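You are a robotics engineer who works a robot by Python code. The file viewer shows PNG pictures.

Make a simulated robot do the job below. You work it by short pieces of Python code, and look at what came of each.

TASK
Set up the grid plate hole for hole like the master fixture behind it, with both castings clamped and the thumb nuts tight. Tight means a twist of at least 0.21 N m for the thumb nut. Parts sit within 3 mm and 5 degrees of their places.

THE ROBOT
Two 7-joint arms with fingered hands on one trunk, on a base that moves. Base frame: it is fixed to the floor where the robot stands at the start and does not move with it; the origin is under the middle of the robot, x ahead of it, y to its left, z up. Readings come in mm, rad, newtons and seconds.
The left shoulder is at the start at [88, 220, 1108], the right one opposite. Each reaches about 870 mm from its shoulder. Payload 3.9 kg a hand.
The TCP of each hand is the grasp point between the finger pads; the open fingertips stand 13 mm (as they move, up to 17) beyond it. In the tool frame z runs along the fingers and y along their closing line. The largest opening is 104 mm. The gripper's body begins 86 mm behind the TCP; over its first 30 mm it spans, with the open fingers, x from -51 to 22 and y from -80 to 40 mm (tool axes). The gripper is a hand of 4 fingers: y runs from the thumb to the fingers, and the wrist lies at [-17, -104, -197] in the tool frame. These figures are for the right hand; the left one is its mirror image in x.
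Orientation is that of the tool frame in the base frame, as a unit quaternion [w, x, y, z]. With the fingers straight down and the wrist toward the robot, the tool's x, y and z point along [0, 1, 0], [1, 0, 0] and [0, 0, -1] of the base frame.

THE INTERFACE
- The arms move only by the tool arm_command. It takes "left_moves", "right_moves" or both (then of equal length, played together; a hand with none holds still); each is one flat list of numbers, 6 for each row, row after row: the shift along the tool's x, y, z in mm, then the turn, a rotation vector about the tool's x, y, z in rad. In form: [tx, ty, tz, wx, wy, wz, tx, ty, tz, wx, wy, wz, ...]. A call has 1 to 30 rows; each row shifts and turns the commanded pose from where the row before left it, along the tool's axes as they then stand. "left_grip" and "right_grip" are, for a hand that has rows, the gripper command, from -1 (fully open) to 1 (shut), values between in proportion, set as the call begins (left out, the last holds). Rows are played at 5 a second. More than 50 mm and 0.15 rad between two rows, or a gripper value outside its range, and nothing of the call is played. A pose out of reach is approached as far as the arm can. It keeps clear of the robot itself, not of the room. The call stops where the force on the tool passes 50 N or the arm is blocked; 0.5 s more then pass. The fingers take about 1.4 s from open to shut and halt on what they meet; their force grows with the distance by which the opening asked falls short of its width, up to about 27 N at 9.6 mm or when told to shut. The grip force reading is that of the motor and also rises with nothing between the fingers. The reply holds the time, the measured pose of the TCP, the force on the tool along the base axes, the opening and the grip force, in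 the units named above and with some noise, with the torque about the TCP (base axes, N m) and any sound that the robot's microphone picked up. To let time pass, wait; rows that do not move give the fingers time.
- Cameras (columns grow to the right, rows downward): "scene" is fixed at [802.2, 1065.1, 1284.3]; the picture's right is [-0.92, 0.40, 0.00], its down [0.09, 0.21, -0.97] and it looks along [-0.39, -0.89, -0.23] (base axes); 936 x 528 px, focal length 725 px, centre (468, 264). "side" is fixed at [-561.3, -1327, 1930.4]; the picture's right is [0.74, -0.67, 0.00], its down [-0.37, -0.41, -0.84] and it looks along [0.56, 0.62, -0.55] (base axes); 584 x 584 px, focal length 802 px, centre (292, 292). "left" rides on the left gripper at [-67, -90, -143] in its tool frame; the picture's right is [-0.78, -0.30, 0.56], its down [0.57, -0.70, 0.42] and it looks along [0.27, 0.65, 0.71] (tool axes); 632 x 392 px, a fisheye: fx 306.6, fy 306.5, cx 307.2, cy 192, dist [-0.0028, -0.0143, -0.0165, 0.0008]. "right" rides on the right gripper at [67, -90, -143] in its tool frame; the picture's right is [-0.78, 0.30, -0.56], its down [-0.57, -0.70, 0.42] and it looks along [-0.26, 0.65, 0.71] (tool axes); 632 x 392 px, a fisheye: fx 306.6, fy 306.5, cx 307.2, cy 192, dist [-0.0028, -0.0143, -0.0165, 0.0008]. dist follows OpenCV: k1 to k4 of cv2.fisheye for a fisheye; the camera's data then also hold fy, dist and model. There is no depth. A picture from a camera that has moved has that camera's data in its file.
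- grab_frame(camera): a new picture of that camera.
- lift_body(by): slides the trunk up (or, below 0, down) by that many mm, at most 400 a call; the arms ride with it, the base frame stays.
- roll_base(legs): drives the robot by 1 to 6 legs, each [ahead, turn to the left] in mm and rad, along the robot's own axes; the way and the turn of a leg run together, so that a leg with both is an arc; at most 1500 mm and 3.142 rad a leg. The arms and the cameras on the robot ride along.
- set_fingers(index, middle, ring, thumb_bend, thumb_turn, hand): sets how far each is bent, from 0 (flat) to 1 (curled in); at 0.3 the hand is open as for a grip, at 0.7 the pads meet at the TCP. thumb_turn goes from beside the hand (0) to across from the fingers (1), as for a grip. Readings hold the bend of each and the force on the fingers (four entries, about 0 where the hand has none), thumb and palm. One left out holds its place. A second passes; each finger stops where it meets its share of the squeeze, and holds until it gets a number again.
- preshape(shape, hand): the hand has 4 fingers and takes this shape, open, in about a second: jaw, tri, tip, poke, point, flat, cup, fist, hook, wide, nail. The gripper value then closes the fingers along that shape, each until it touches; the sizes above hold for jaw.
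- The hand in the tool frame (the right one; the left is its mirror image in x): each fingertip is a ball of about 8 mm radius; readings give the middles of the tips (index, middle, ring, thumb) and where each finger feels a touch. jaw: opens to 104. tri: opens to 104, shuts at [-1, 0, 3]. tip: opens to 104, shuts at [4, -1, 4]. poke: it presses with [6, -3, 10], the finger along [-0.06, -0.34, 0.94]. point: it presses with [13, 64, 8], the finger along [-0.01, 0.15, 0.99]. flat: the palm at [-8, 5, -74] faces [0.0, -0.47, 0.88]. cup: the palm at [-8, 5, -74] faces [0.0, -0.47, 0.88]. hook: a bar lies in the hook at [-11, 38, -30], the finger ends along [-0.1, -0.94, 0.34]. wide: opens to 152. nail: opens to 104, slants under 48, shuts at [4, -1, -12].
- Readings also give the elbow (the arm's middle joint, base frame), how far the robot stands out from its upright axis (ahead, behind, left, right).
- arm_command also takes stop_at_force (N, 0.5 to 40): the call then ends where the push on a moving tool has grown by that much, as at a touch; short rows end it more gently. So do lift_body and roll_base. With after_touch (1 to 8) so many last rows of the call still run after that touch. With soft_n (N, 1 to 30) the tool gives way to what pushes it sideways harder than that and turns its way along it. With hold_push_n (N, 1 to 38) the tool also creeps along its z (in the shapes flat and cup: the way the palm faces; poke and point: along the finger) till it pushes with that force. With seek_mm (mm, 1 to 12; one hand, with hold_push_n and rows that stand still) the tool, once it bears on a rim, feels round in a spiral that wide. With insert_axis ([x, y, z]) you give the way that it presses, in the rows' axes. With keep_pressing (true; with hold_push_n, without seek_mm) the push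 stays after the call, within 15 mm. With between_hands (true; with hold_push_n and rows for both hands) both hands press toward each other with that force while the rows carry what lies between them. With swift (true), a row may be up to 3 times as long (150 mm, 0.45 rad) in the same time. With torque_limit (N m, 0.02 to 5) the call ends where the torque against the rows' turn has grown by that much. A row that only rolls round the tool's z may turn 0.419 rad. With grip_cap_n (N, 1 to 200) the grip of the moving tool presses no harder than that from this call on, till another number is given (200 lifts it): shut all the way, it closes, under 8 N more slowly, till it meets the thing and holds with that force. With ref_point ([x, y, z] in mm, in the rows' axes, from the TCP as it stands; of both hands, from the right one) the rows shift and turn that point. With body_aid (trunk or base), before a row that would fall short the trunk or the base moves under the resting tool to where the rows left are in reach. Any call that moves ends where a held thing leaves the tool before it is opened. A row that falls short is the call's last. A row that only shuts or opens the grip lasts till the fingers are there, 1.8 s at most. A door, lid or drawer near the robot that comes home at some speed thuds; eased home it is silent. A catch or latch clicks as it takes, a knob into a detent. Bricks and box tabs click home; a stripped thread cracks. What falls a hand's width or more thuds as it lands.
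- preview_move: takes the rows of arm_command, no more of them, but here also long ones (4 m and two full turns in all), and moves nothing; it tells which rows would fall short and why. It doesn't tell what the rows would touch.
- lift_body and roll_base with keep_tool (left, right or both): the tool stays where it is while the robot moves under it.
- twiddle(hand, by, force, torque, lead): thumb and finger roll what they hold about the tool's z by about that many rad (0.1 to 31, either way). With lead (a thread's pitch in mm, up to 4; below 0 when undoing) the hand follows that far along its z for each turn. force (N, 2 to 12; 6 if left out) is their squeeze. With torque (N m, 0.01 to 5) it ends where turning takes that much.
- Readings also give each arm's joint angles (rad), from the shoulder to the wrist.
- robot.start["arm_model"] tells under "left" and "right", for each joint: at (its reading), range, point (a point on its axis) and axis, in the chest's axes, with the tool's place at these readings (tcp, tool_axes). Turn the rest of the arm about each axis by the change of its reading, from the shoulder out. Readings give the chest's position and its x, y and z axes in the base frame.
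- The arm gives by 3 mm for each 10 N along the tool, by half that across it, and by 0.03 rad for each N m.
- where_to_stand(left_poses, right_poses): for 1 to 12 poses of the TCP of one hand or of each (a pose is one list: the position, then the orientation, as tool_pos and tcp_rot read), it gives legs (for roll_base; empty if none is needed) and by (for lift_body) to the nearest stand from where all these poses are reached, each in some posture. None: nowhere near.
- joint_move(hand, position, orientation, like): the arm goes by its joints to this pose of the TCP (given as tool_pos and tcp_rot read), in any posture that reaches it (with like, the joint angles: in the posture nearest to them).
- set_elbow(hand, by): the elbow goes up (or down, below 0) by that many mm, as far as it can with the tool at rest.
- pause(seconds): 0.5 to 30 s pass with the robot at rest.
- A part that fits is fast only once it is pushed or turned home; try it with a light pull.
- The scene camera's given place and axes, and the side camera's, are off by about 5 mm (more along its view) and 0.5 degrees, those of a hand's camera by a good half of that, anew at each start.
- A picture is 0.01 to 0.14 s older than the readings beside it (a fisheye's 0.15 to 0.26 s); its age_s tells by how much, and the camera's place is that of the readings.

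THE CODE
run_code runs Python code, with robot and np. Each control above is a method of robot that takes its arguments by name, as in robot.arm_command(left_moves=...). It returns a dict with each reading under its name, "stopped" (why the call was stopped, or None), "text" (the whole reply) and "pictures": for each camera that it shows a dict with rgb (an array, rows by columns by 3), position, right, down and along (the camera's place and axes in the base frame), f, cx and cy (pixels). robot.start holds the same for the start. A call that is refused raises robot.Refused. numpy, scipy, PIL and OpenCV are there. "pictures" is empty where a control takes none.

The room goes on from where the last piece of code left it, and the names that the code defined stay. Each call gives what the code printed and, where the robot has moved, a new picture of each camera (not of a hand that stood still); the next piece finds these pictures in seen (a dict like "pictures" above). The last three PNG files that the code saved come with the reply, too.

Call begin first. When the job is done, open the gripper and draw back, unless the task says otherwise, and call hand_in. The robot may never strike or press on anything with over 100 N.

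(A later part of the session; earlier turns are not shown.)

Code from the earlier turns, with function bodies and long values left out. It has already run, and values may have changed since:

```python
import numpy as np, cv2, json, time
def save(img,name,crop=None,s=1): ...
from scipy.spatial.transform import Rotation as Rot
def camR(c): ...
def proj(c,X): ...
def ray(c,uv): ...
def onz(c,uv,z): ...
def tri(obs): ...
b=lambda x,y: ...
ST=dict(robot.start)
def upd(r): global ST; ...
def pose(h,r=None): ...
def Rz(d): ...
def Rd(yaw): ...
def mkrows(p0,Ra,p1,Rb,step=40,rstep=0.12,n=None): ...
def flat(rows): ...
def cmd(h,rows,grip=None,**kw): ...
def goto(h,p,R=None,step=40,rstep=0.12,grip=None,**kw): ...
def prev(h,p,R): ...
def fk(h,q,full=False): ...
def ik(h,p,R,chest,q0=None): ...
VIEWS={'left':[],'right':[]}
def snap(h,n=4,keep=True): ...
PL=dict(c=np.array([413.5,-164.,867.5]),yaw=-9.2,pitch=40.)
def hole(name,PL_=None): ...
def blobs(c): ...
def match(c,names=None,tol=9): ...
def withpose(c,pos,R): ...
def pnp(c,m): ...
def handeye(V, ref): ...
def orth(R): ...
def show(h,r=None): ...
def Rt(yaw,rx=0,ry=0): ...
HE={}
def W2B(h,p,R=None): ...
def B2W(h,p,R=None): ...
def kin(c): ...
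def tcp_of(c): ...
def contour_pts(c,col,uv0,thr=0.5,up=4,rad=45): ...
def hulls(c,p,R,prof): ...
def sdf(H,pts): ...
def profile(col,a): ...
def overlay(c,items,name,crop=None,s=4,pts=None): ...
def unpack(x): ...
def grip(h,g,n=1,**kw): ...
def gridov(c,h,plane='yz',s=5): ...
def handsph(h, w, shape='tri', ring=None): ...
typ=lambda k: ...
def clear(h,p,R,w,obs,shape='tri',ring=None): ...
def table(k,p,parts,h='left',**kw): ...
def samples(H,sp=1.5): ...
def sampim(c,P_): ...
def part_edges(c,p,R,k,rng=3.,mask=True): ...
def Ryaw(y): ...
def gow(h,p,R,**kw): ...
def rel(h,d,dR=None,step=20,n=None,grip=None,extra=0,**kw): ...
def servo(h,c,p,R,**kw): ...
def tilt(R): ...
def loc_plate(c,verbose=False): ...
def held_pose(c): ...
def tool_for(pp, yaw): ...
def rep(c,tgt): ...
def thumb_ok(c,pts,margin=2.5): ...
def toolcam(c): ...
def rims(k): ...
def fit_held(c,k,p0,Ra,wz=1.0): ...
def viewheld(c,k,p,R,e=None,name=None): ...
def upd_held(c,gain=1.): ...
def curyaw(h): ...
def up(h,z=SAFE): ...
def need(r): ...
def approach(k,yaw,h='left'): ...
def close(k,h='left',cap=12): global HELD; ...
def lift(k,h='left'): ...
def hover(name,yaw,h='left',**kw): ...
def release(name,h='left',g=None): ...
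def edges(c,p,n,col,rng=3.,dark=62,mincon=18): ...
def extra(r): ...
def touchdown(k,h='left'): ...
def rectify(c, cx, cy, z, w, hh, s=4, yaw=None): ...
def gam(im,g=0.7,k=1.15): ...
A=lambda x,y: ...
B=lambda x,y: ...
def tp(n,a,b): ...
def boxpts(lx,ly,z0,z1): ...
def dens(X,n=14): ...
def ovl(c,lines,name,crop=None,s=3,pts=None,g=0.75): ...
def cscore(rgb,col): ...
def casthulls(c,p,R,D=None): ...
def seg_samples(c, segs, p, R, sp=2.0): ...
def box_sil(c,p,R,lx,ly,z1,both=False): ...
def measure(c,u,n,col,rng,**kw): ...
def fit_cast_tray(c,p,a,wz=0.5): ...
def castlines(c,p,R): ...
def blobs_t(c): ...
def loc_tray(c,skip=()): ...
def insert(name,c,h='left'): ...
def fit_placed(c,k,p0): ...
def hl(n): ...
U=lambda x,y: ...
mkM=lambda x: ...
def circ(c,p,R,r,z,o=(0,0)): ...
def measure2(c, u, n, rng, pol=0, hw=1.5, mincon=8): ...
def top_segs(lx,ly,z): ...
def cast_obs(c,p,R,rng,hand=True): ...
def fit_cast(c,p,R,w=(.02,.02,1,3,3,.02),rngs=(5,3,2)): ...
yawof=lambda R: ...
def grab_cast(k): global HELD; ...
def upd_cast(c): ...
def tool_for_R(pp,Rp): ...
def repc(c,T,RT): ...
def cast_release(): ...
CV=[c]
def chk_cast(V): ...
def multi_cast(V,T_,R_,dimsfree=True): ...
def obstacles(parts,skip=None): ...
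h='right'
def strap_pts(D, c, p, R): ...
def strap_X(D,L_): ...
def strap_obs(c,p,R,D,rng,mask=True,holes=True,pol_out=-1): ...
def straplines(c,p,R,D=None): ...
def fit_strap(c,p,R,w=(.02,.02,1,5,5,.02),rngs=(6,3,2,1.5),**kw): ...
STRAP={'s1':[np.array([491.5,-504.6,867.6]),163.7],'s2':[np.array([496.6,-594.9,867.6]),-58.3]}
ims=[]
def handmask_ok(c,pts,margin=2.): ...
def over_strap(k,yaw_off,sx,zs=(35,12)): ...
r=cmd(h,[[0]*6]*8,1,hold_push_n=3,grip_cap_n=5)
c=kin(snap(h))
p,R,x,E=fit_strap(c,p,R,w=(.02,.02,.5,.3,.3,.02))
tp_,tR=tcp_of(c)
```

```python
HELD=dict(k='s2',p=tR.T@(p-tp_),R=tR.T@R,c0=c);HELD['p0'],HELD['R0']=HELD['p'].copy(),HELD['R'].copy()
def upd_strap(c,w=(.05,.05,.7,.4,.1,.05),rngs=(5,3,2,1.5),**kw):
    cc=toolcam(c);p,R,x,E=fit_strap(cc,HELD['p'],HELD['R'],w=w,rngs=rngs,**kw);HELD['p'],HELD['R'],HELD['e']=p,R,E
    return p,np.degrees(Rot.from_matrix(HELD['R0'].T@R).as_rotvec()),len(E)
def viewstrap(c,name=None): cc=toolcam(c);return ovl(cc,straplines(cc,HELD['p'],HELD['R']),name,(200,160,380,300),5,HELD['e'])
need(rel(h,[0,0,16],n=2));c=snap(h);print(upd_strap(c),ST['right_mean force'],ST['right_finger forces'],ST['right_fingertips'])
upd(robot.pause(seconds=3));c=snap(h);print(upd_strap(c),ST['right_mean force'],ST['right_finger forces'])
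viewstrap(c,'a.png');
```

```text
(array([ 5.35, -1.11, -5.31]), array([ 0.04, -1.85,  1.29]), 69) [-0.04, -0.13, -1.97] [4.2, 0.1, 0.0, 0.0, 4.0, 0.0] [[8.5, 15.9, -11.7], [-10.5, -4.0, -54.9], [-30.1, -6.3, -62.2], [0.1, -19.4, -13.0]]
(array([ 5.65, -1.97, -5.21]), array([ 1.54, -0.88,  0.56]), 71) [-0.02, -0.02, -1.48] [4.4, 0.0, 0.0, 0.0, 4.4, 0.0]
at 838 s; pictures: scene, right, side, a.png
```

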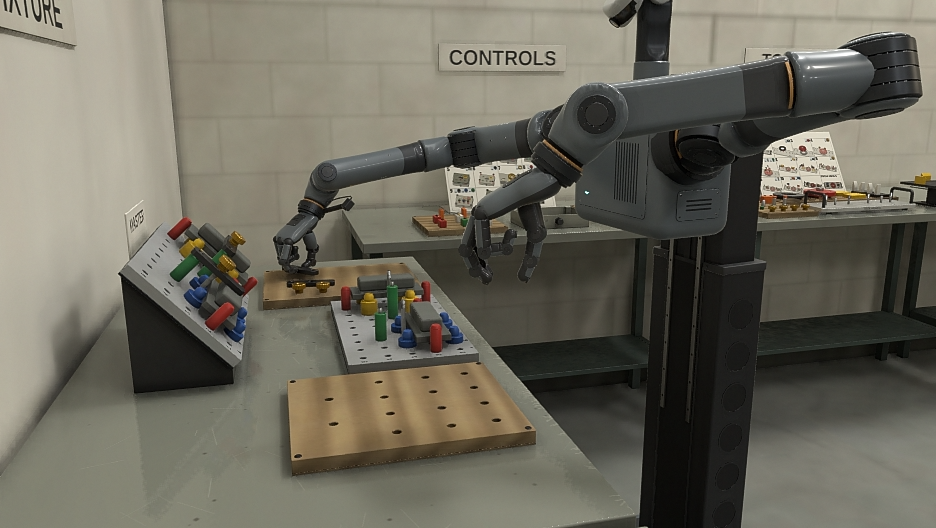

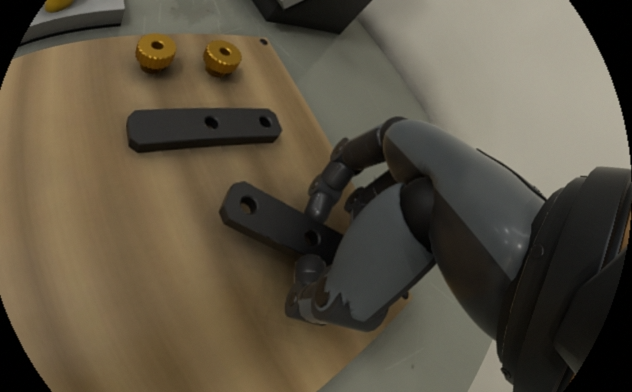

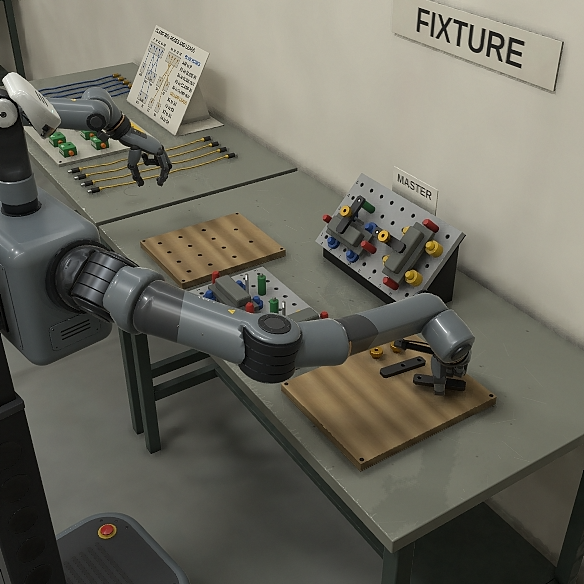

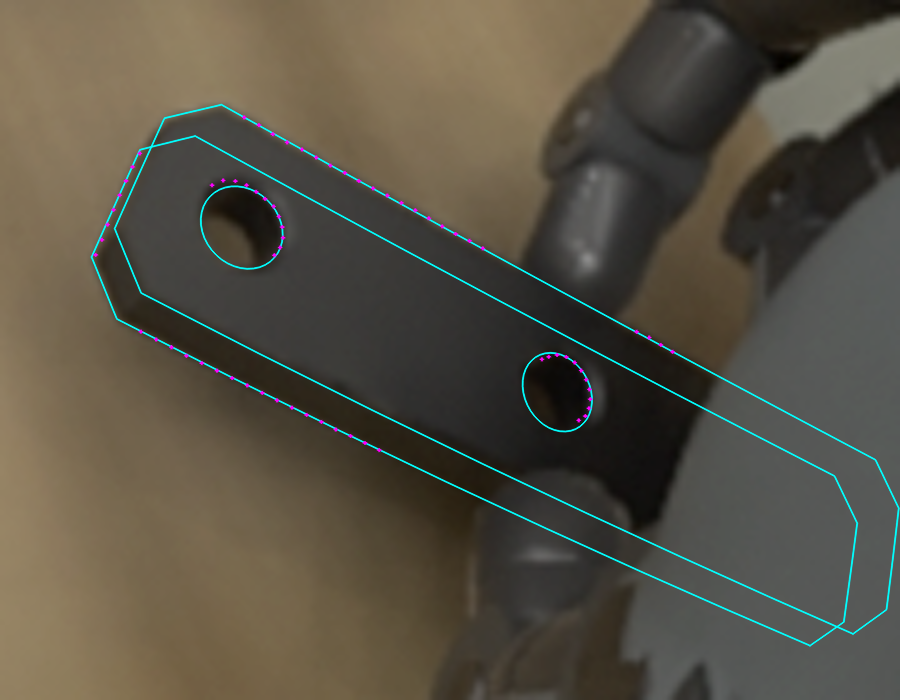

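```python
r=grip(h,1,n=3,grip_cap_n=9);c=snap(h);print(upd_strap(c),ST['right_mean force'],ST['right_finger forces'],ST['right_fingertips'])
ims=[]
vL=[loc_plate(v) for v in (VIEWS['left'][-1],VIEWS['left'][-3])]
for cc_,n,zs in((CV[0],'G3',(70,80,84,88)),(CV[1],'C3',(56,66,70,74)),(CV[4],'G3',(70,80,84,88)),(vL[0],'G3',(70,80,84,88)),(vL[0],'F3',(60,68)),(CV[3],'C3',(56,66,70,74))):
    u=proj(cc_,hole(n)+[0,0,zs[1]])[0];L_=[circ(cc_,hole(n),np.eye(3),4,z) for z in zs[1:2]]+[proj(cc_,[hole(n)+[0,0,z]]*2) for z in zs]
    if n=='F3':L_.append(circ(cc_,hole(n),np.eye(3),9,60))
    ims.append(ovl(cc_,L_,None,(int(u[0])-22,int(u[1])-22,int(u[0])+22,int(u[1])+22),11,proj(cc_,[hole(n)+[0,0,z] for z in zs])))
save(np.vstack([np.hstack(ims[:3]),np.hstack(ims[3:])]),'a.png')
```

```text
(array([ 5.21, -1.43, -5.19]), array([ 1.41, -1.48,  1.67]), 69) [-0.22, 0.21, -1.35] [8.9, 0.0, 0.1, 0.0, 8.9, 0.0] [[9.1, 14.6, -12.3], [-11.5, -2.2, -56.6], [-29.7, -5.1, -63.9], [0.8, -19.4, -13.3]]
at 839 s; pictures: scene, side, a.png
```

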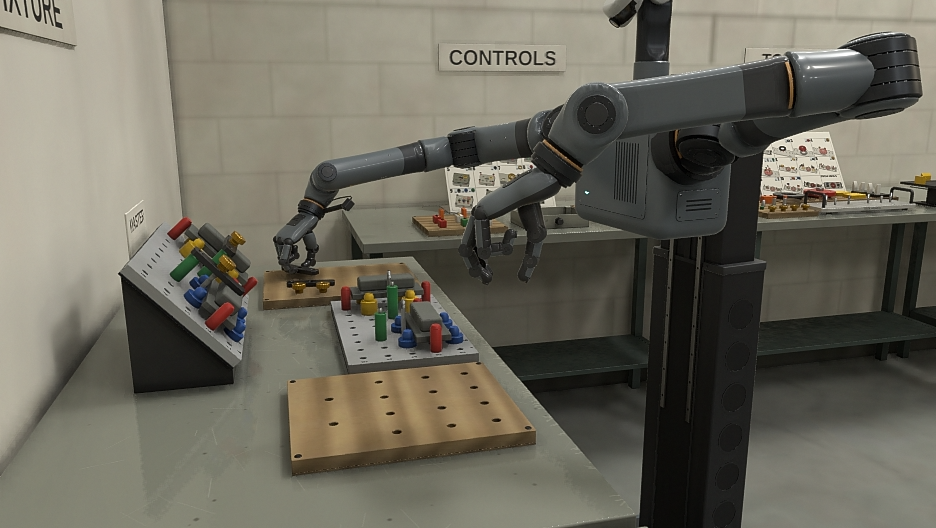

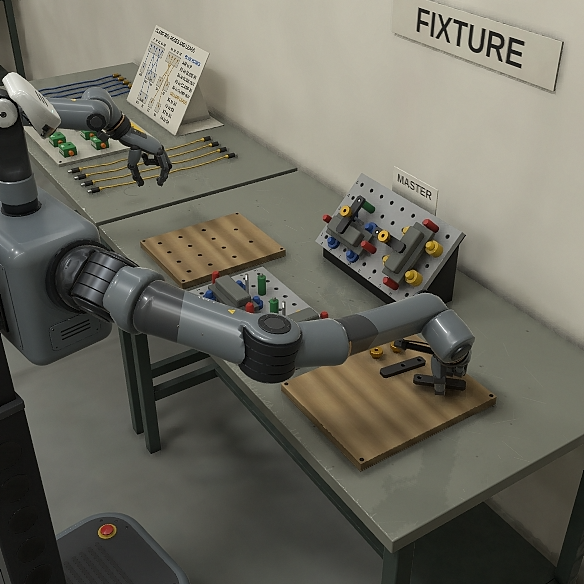

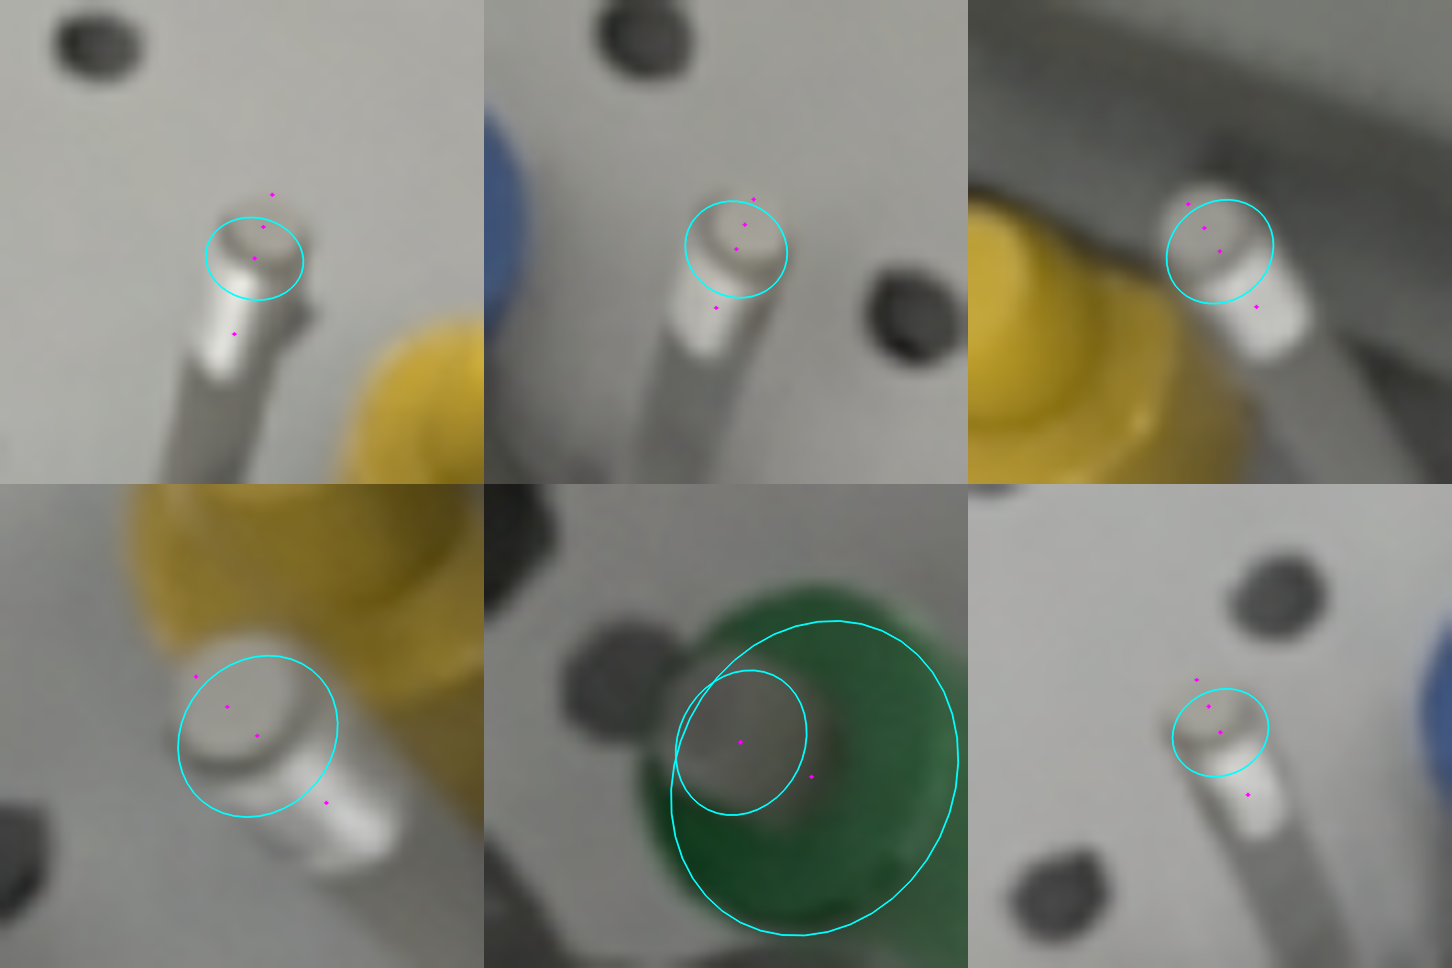

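```python
STUD={'G3':84.,'C3':70.}
def reps(c,T,RT):
    p,R=held_pose(c);Q=Rz(-PL['yaw']);d=Q@(p-T);dh=Q@(p+R@[-40,0,0]-T-RT@[-40,0,0]);rv=np.degrees(Rot.from_matrix(RT.T@R).as_rotvec())
    print('  holes',len(c['m']),'rms %.2f'%c['err'],'stud',d,'heel',dh,'rot',rv,'F',ST[c['h']+'_mean force']);return d,dh,rv
T=hole('G3')+[0,0,60];RT=Rz(PL['yaw']-90)
up(h,985);need(gow(h,*tool_for_R(T+[0,0,55],RT),step=20,rstep=0.08));c=loc_plate(snap(h));print(upd_strap(c));reps(c,T,RT);show(h)
need(servo(h,c,*tool_for_R(T+[0,0,30],RT),step=6,stop_at_force=3));c=loc_plate(snap(h));print(upd_strap(c));d,dh,rv=reps(c,T,RT)
ovl(c,straplines(c,*held_pose(c))+[circ(c,hole('G3'),np.eye(3),4,84),circ(c,hole('F3'),np.eye(3),9,61)],'a.png',(180,140,400,340),5,HELD['e']);
```

```text
(array([ 5.26, -1.24, -5.07]), array([ 1.41, -1.84,  1.55]), 71)
  holes 14 rms 0.12 stud [-1.73 -2.03 56.37] heel [-1.75 -2.03 56.24] rot [-0.17 -0.19  0.02] F [-0.19, 0.13, -2.21]
right t 845.2 p [ 391.6 -250.1  982.1] yaw -17.38 z [-0.023, 0.038] F [0.0, 0.3, -2.3] M [-0.04, 0.01, 0.0] gap 18.7 gf 8.8 J [ 0.82  1.28 -0.96  2.39  0.74 -1.51  1.61] elb [110.0, -543.0, 1167.0]
(array([ 5.23, -1.42, -5.01]), array([ 1.28, -2.31,  1.01]), 70)
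  holes 13 rms 0.13 stud [-0.29  1.84 29.46] heel [ 0.05  1.84 29.  ] rot [-0.22 -0.66 -0.49] F [0.27, -0.02, -1.59]
at 847 s; pictures: scene, right, side, a.png
```

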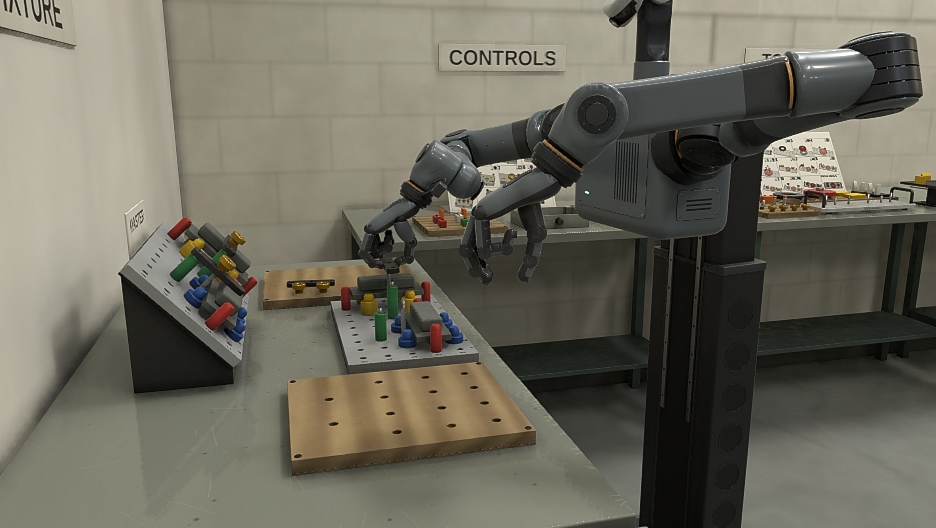

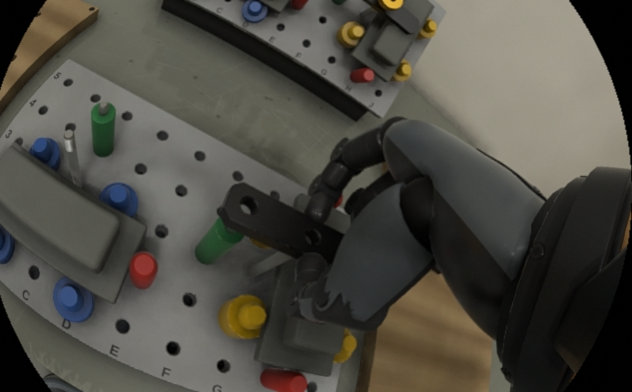

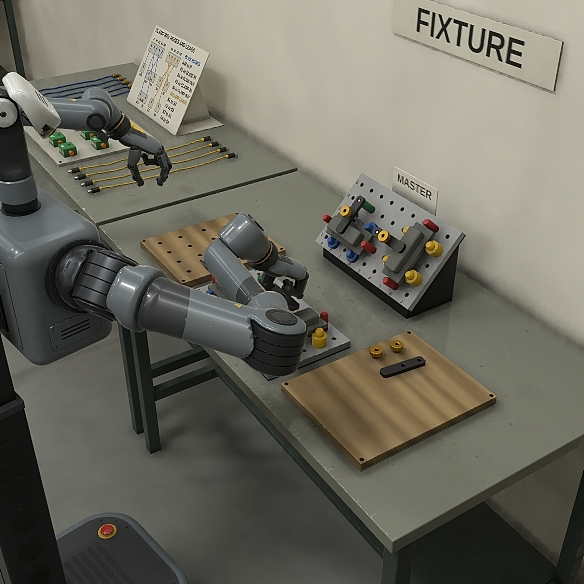

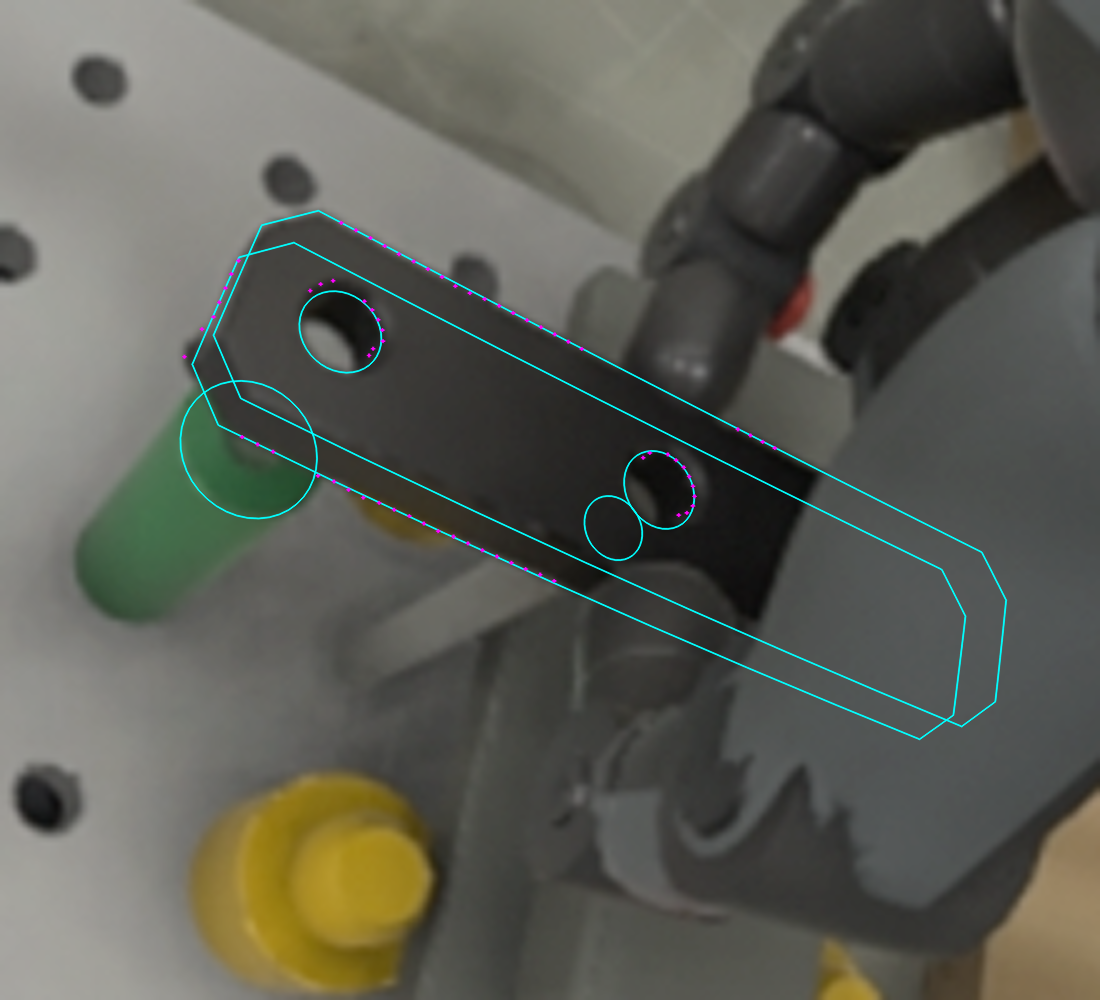

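```python
def center_strap(c,z,tol=0.4,n=4):
    for i in range(n):
        p,R=held_pose(c);d=p-T-[0,0,z]
        if np.hypot(*d[:2])<tol and abs(d[2])<1.2:break
        rel(h,-d*[.8,.8,1],stop_at_force=2.5);c=loc_plate(snap(h,3));upd_strap(c);reps(c,T,RT)
    return c
c=center_strap(c,27)
r=rel(h,[0,0,-14],step=1.0,stop_at_force=2);c=loc_plate(snap(h));print(upd_strap(c));d,dh,rv=reps(c,T,RT);print(ST['right_finger forces'])
ovl(c,straplines(c,*held_pose(c))+[circ(c,hole('G3'),np.eye(3),4,84),circ(c,hole('F3'),np.eye(3),9,61)],'a.png',(180,140,400,340),5,HELD['e']);
```

```text
holes 13 rms 0.15 stud [ 0.02  0.7  26.69] heel [-0.06  0.7  26.81] rot [-0.34  0.16  0.11] F [-0.4, 0.08, -1.58]
  holes 13 rms 0.16 stud [ 0.15 -0.26 26.76] heel [-0.11 -0.26 27.11] rot [-0.39  0.5   0.36] F [0.16, -0.15, -1.34]
STOPPED: stopped in row 11 (right hand): the force on the tool changed by as much as was asked; the commanded pose now lies on the row's line, as far along as the tool got
(array([ 5.04, -1.21, -4.59]), array([ 0.92, -1.93,  2.03]), 66)
  holes 14 rms 0.17 stud [ 0.2  -0.11 19.07] heel [-0.17 -0.11 18.91] rot [-0.6  -0.24  0.53] F [-0.04, -0.28, -2.03]
[8.7, 0.1, 0.0, 0.0, 8.6, 0.0]
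at 853 s; pictures: scene, right, side, a.png
```

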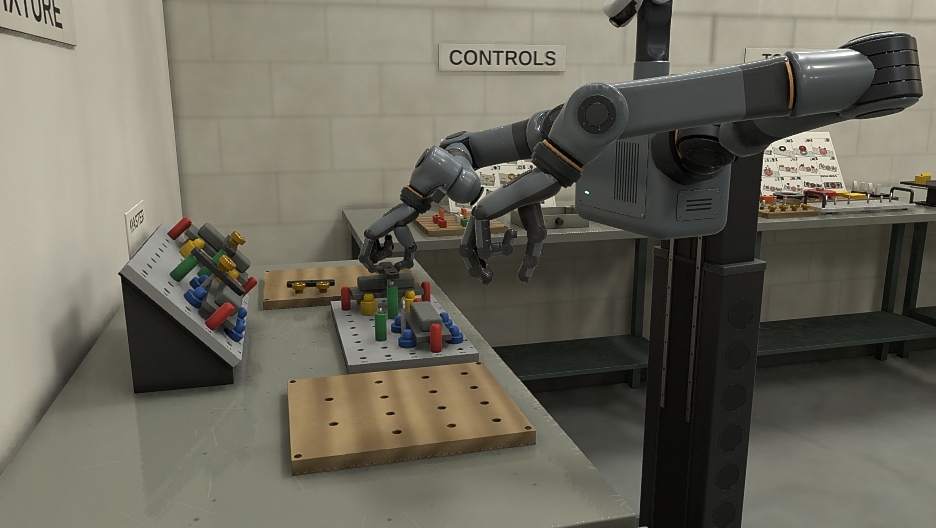

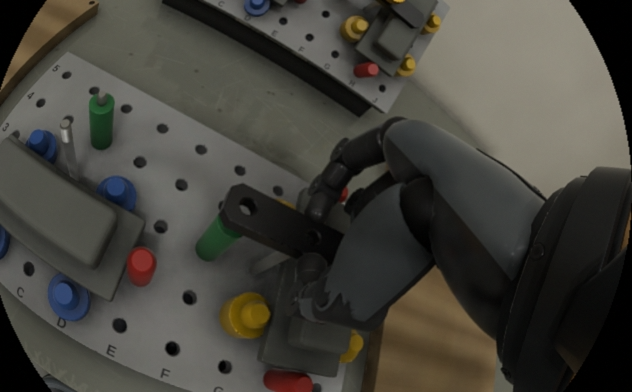

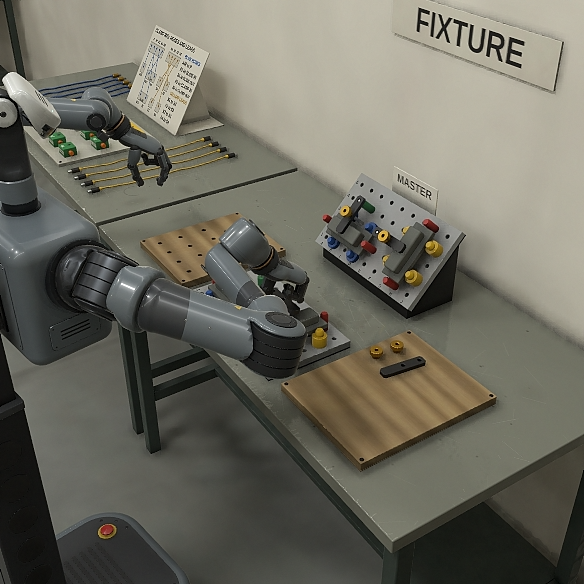

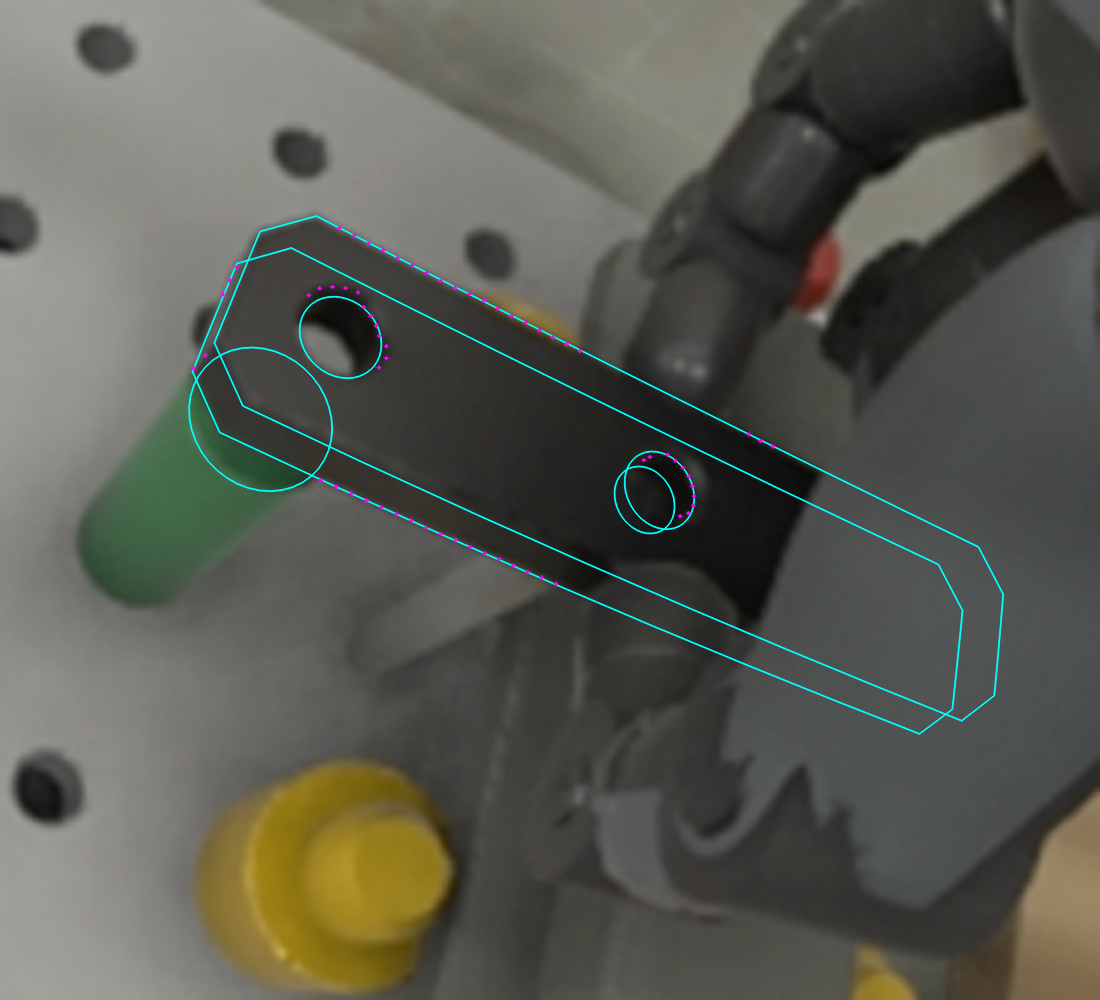

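```python
r=rel(h,[0,0,-8],step=1.0,stop_at_force=3.5);c=loc_plate(snap(h));print(upd_strap(c));d,dh,rv=reps(c,T,RT);print(ST['right_finger forces'])
if not r['stopped']:
    r=rel(h,[0,0,-d[2]-3],step=1.0,stop_at_force=3.5);c=loc_plate(snap(h));print(upd_strap(c));d,dh,rv=reps(c,T,RT);print(ST['right_finger forces'])
ovl(c,straplines(c,*held_pose(c))+[circ(c,hole('G3'),np.eye(3),4,84)],'a.png',(180,140,400,340),5,HELD['e']);
```

```text
(array([ 4.89, -1.01, -4.55]), array([ 0.81, -2.1 ,  2.31]), 58)
  holes 14 rms 0.22 stud [ 0.33 -0.18 10.62] heel [-0.23 -0.19 10.37] rot [-0.76 -0.37  0.79] F [1.68, -1.02, -1.07]
[9.9, 0.1, 0.1, 0.0, 7.7, 0.0]
STOPPED: stopped in row 5 (right hand): the force on the tool changed by as much as was asked; the commanded pose now lies on the row's line, as far along as the tool got
(array([ 5.27, -0.87, -4.55]), array([ 0.77, -0.51,  1.25]), 63)
  holes 14 rms 0.20 stud [0.35 0.01 8.09] heel [0.59 0.   8.89] rot [-0.76  1.15 -0.33] F [2.07, -1.44, -0.99]
[10.3, 0.0, 0.1, 0.0, 7.9, 0.0]
at 857 s; pictures: scene, right, side, a.png
```

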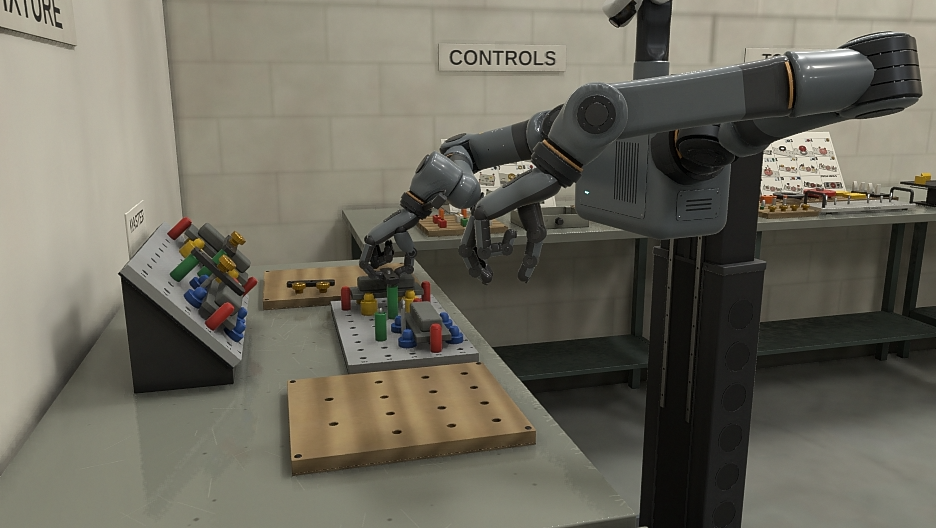

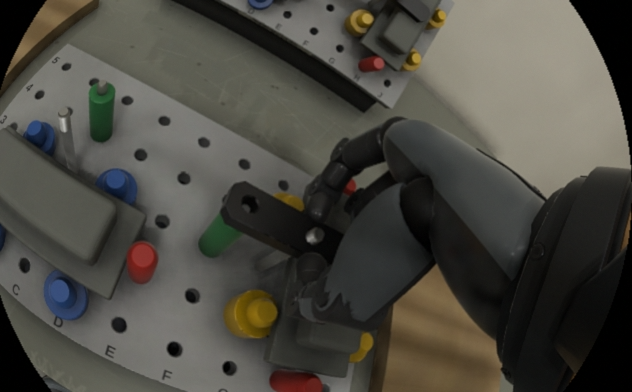

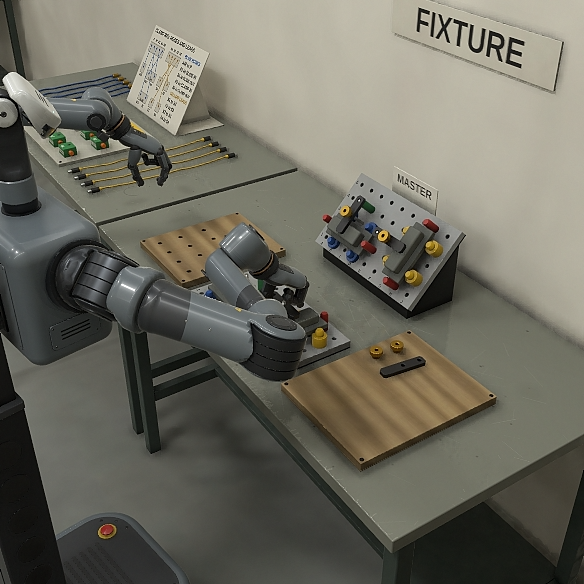

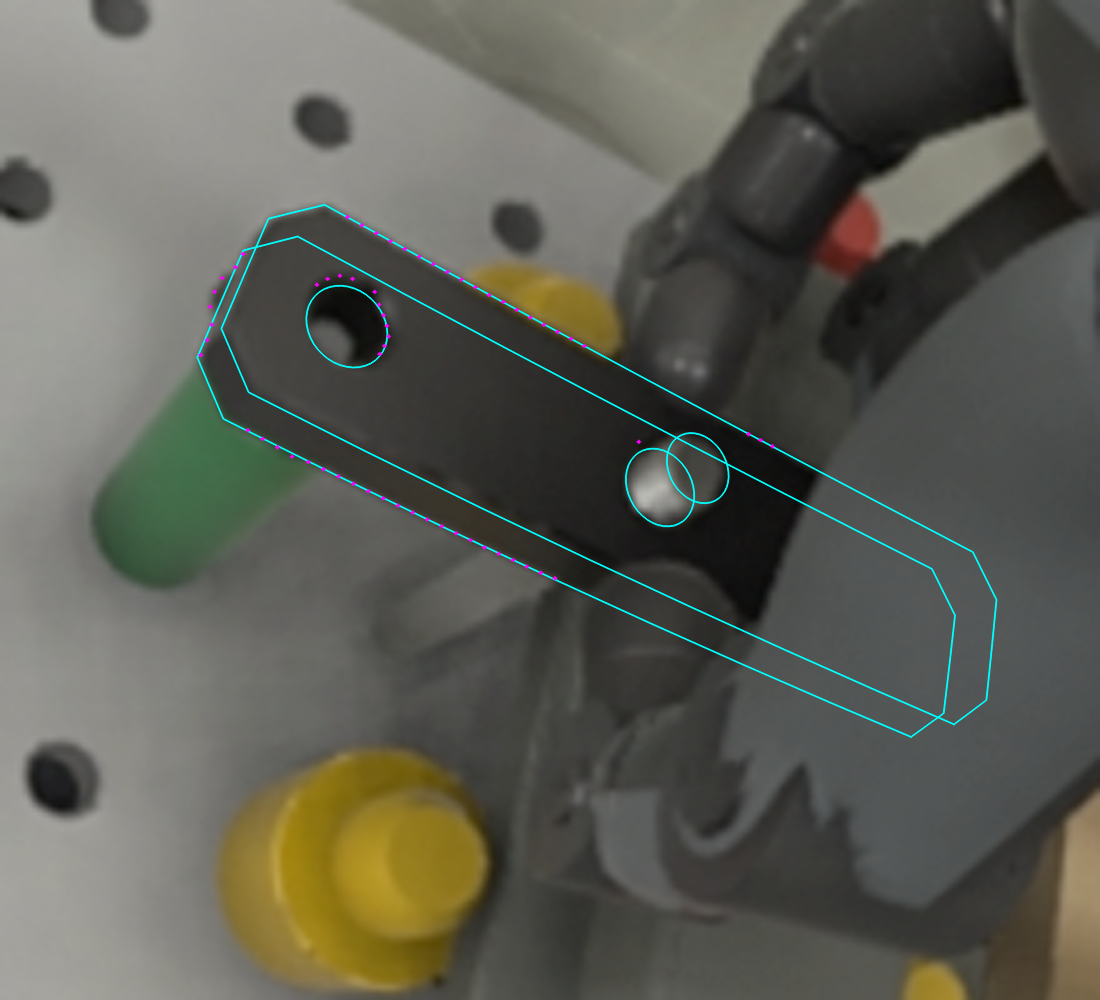

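```python
def relieve(k=0.2,tol=0.8,n=3):
    for i in range(n):
        F=np.array(upd(robot.pause(seconds=0.8))[h+'_mean force']);print('   F',F)
        if np.hypot(*F[:2])<tol:break
        rel(h,[F[0]*k,F[1]*k,0])
relieve()
r=rel(h,[0,0,-d[2]-3],step=1.0,stop_at_force=3.5);c=loc_plate(snap(h));print(upd_strap(c));d,dh,rv=reps(c,T,RT);print(ST['right_finger forces'])
ovl(c,straplines(c,*held_pose(c))+[circ(c,hole('G3'),np.eye(3),4,84)],'a.png',(180,140,400,340),5,HELD['e']);
```

```text
F [ 2.33 -1.54 -1.27]
   F [ 2.13 -1.32 -0.86]
   F [ 0.66 -0.2  -1.33]
STOPPED: stopped in row 9 (right hand): the force on the tool changed by as much as was asked; the commanded pose now lies on the row's line, as far along as the tool got
(array([ 5.05, -1.01, -4.52]), array([ 0.73, -1.3 ,  1.85]), 64)
  holes 14 rms 0.20 stud [ 0.7  -0.01  2.93] heel [ 0.48 -0.02  3.18] rot [-0.82  0.36  0.32] F [0.13, -0.22, -1.5]
[8.9, 0.0, 0.1, 0.1, 8.7, 0.1]
at 863 s; pictures: scene, right, side, a.png
```

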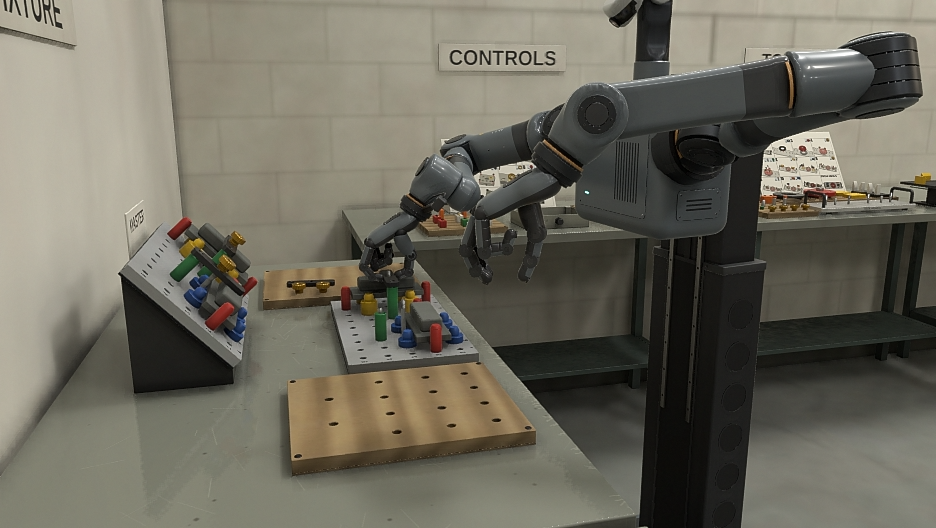

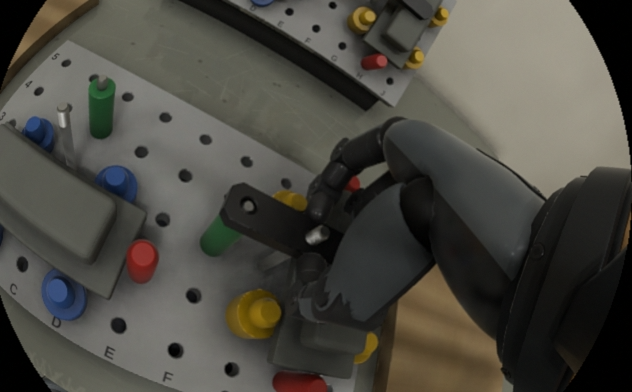

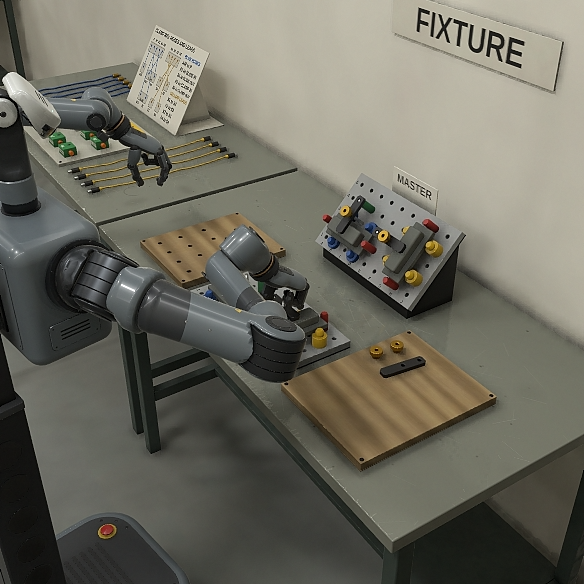

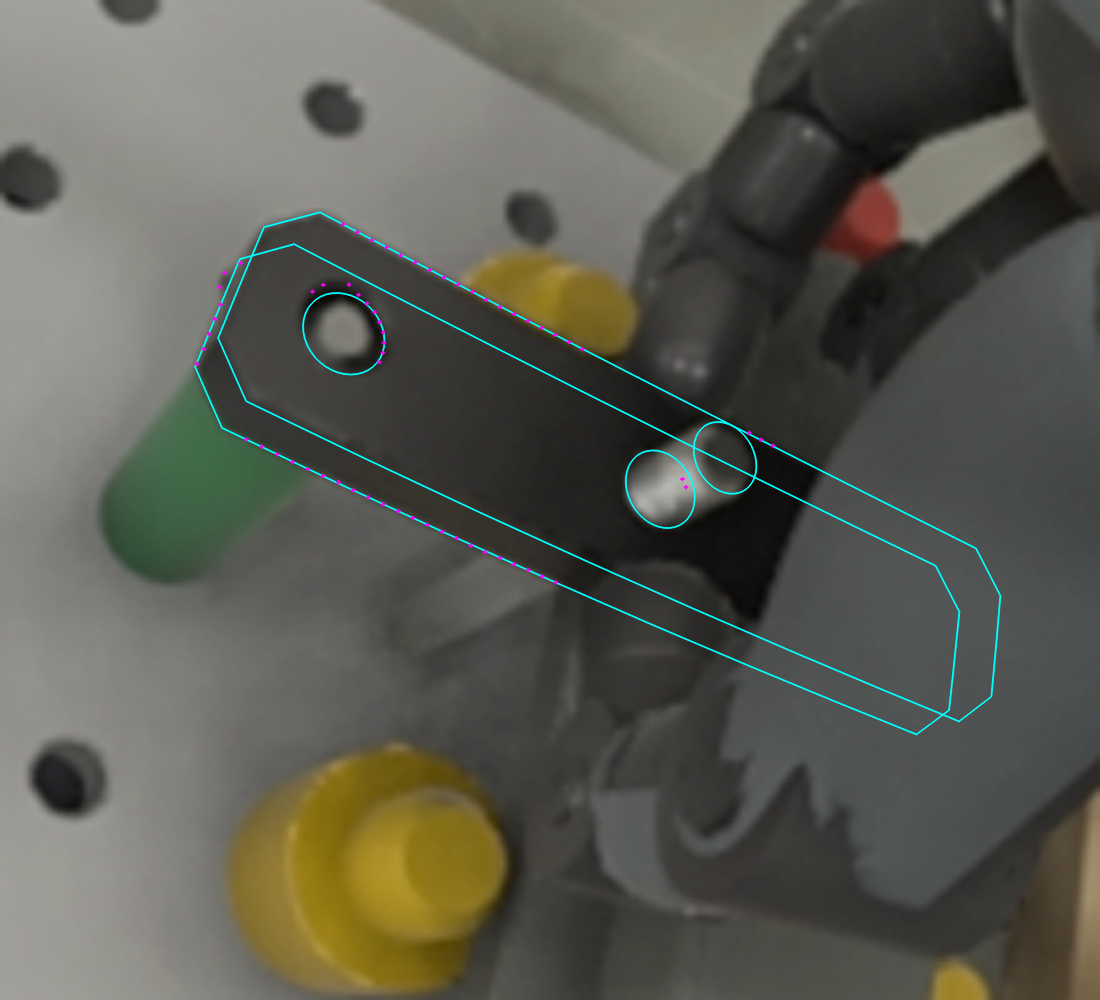

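```python
r=cmd(h,[[0]*6]*5,hold_push_n=3);c=loc_plate(snap(h));print(upd_strap(c));d,dh,rv=reps(c,T,RT);print(ST['right_finger forces'])
grip(h,0.3);print(ST['right_finger forces'],ST['right_wrist_force']);need(rel(h,[0,0,32],step=4,stop_at_force=4));need(rel(h,[0,0,30],step=15))
need(gow(h,hole('G3')+[10,-90,135],Ryaw(0)));c=loc_plate(snap(h))
p,R,x,E=fit_strap(c,T+[0,0,2],RT,w=(.3,.3,.05,1,.2,.05),rngs=(3,2,1.5));print(x,len(E))
ovl(c,straplines(c,p,R),'a.png',(100,100,300,280),6,E);
```

```text
(array([ 5.1 , -0.86, -4.57]), array([ 0.79, -0.75,  2.28]), 62)
  holes 14 rms 0.18 stud [1.01 0.06 2.36] heel [0.49 0.05 3.05] rot [-0.66  0.98  0.75] F [0.13, -0.75, 2.34]
[10.7, 0.0, 0.0, 0.0, 10.0, 0.0]
[0.0, 0.0, 0.1, 0.0, 0.1, 0.1] [0.1, -0.1, -0.1]
[-0.59  0.26  2.52 -0.01 -2.4  -0.33] 110
at 871 s; pictures: scene, right, side, a.png
```

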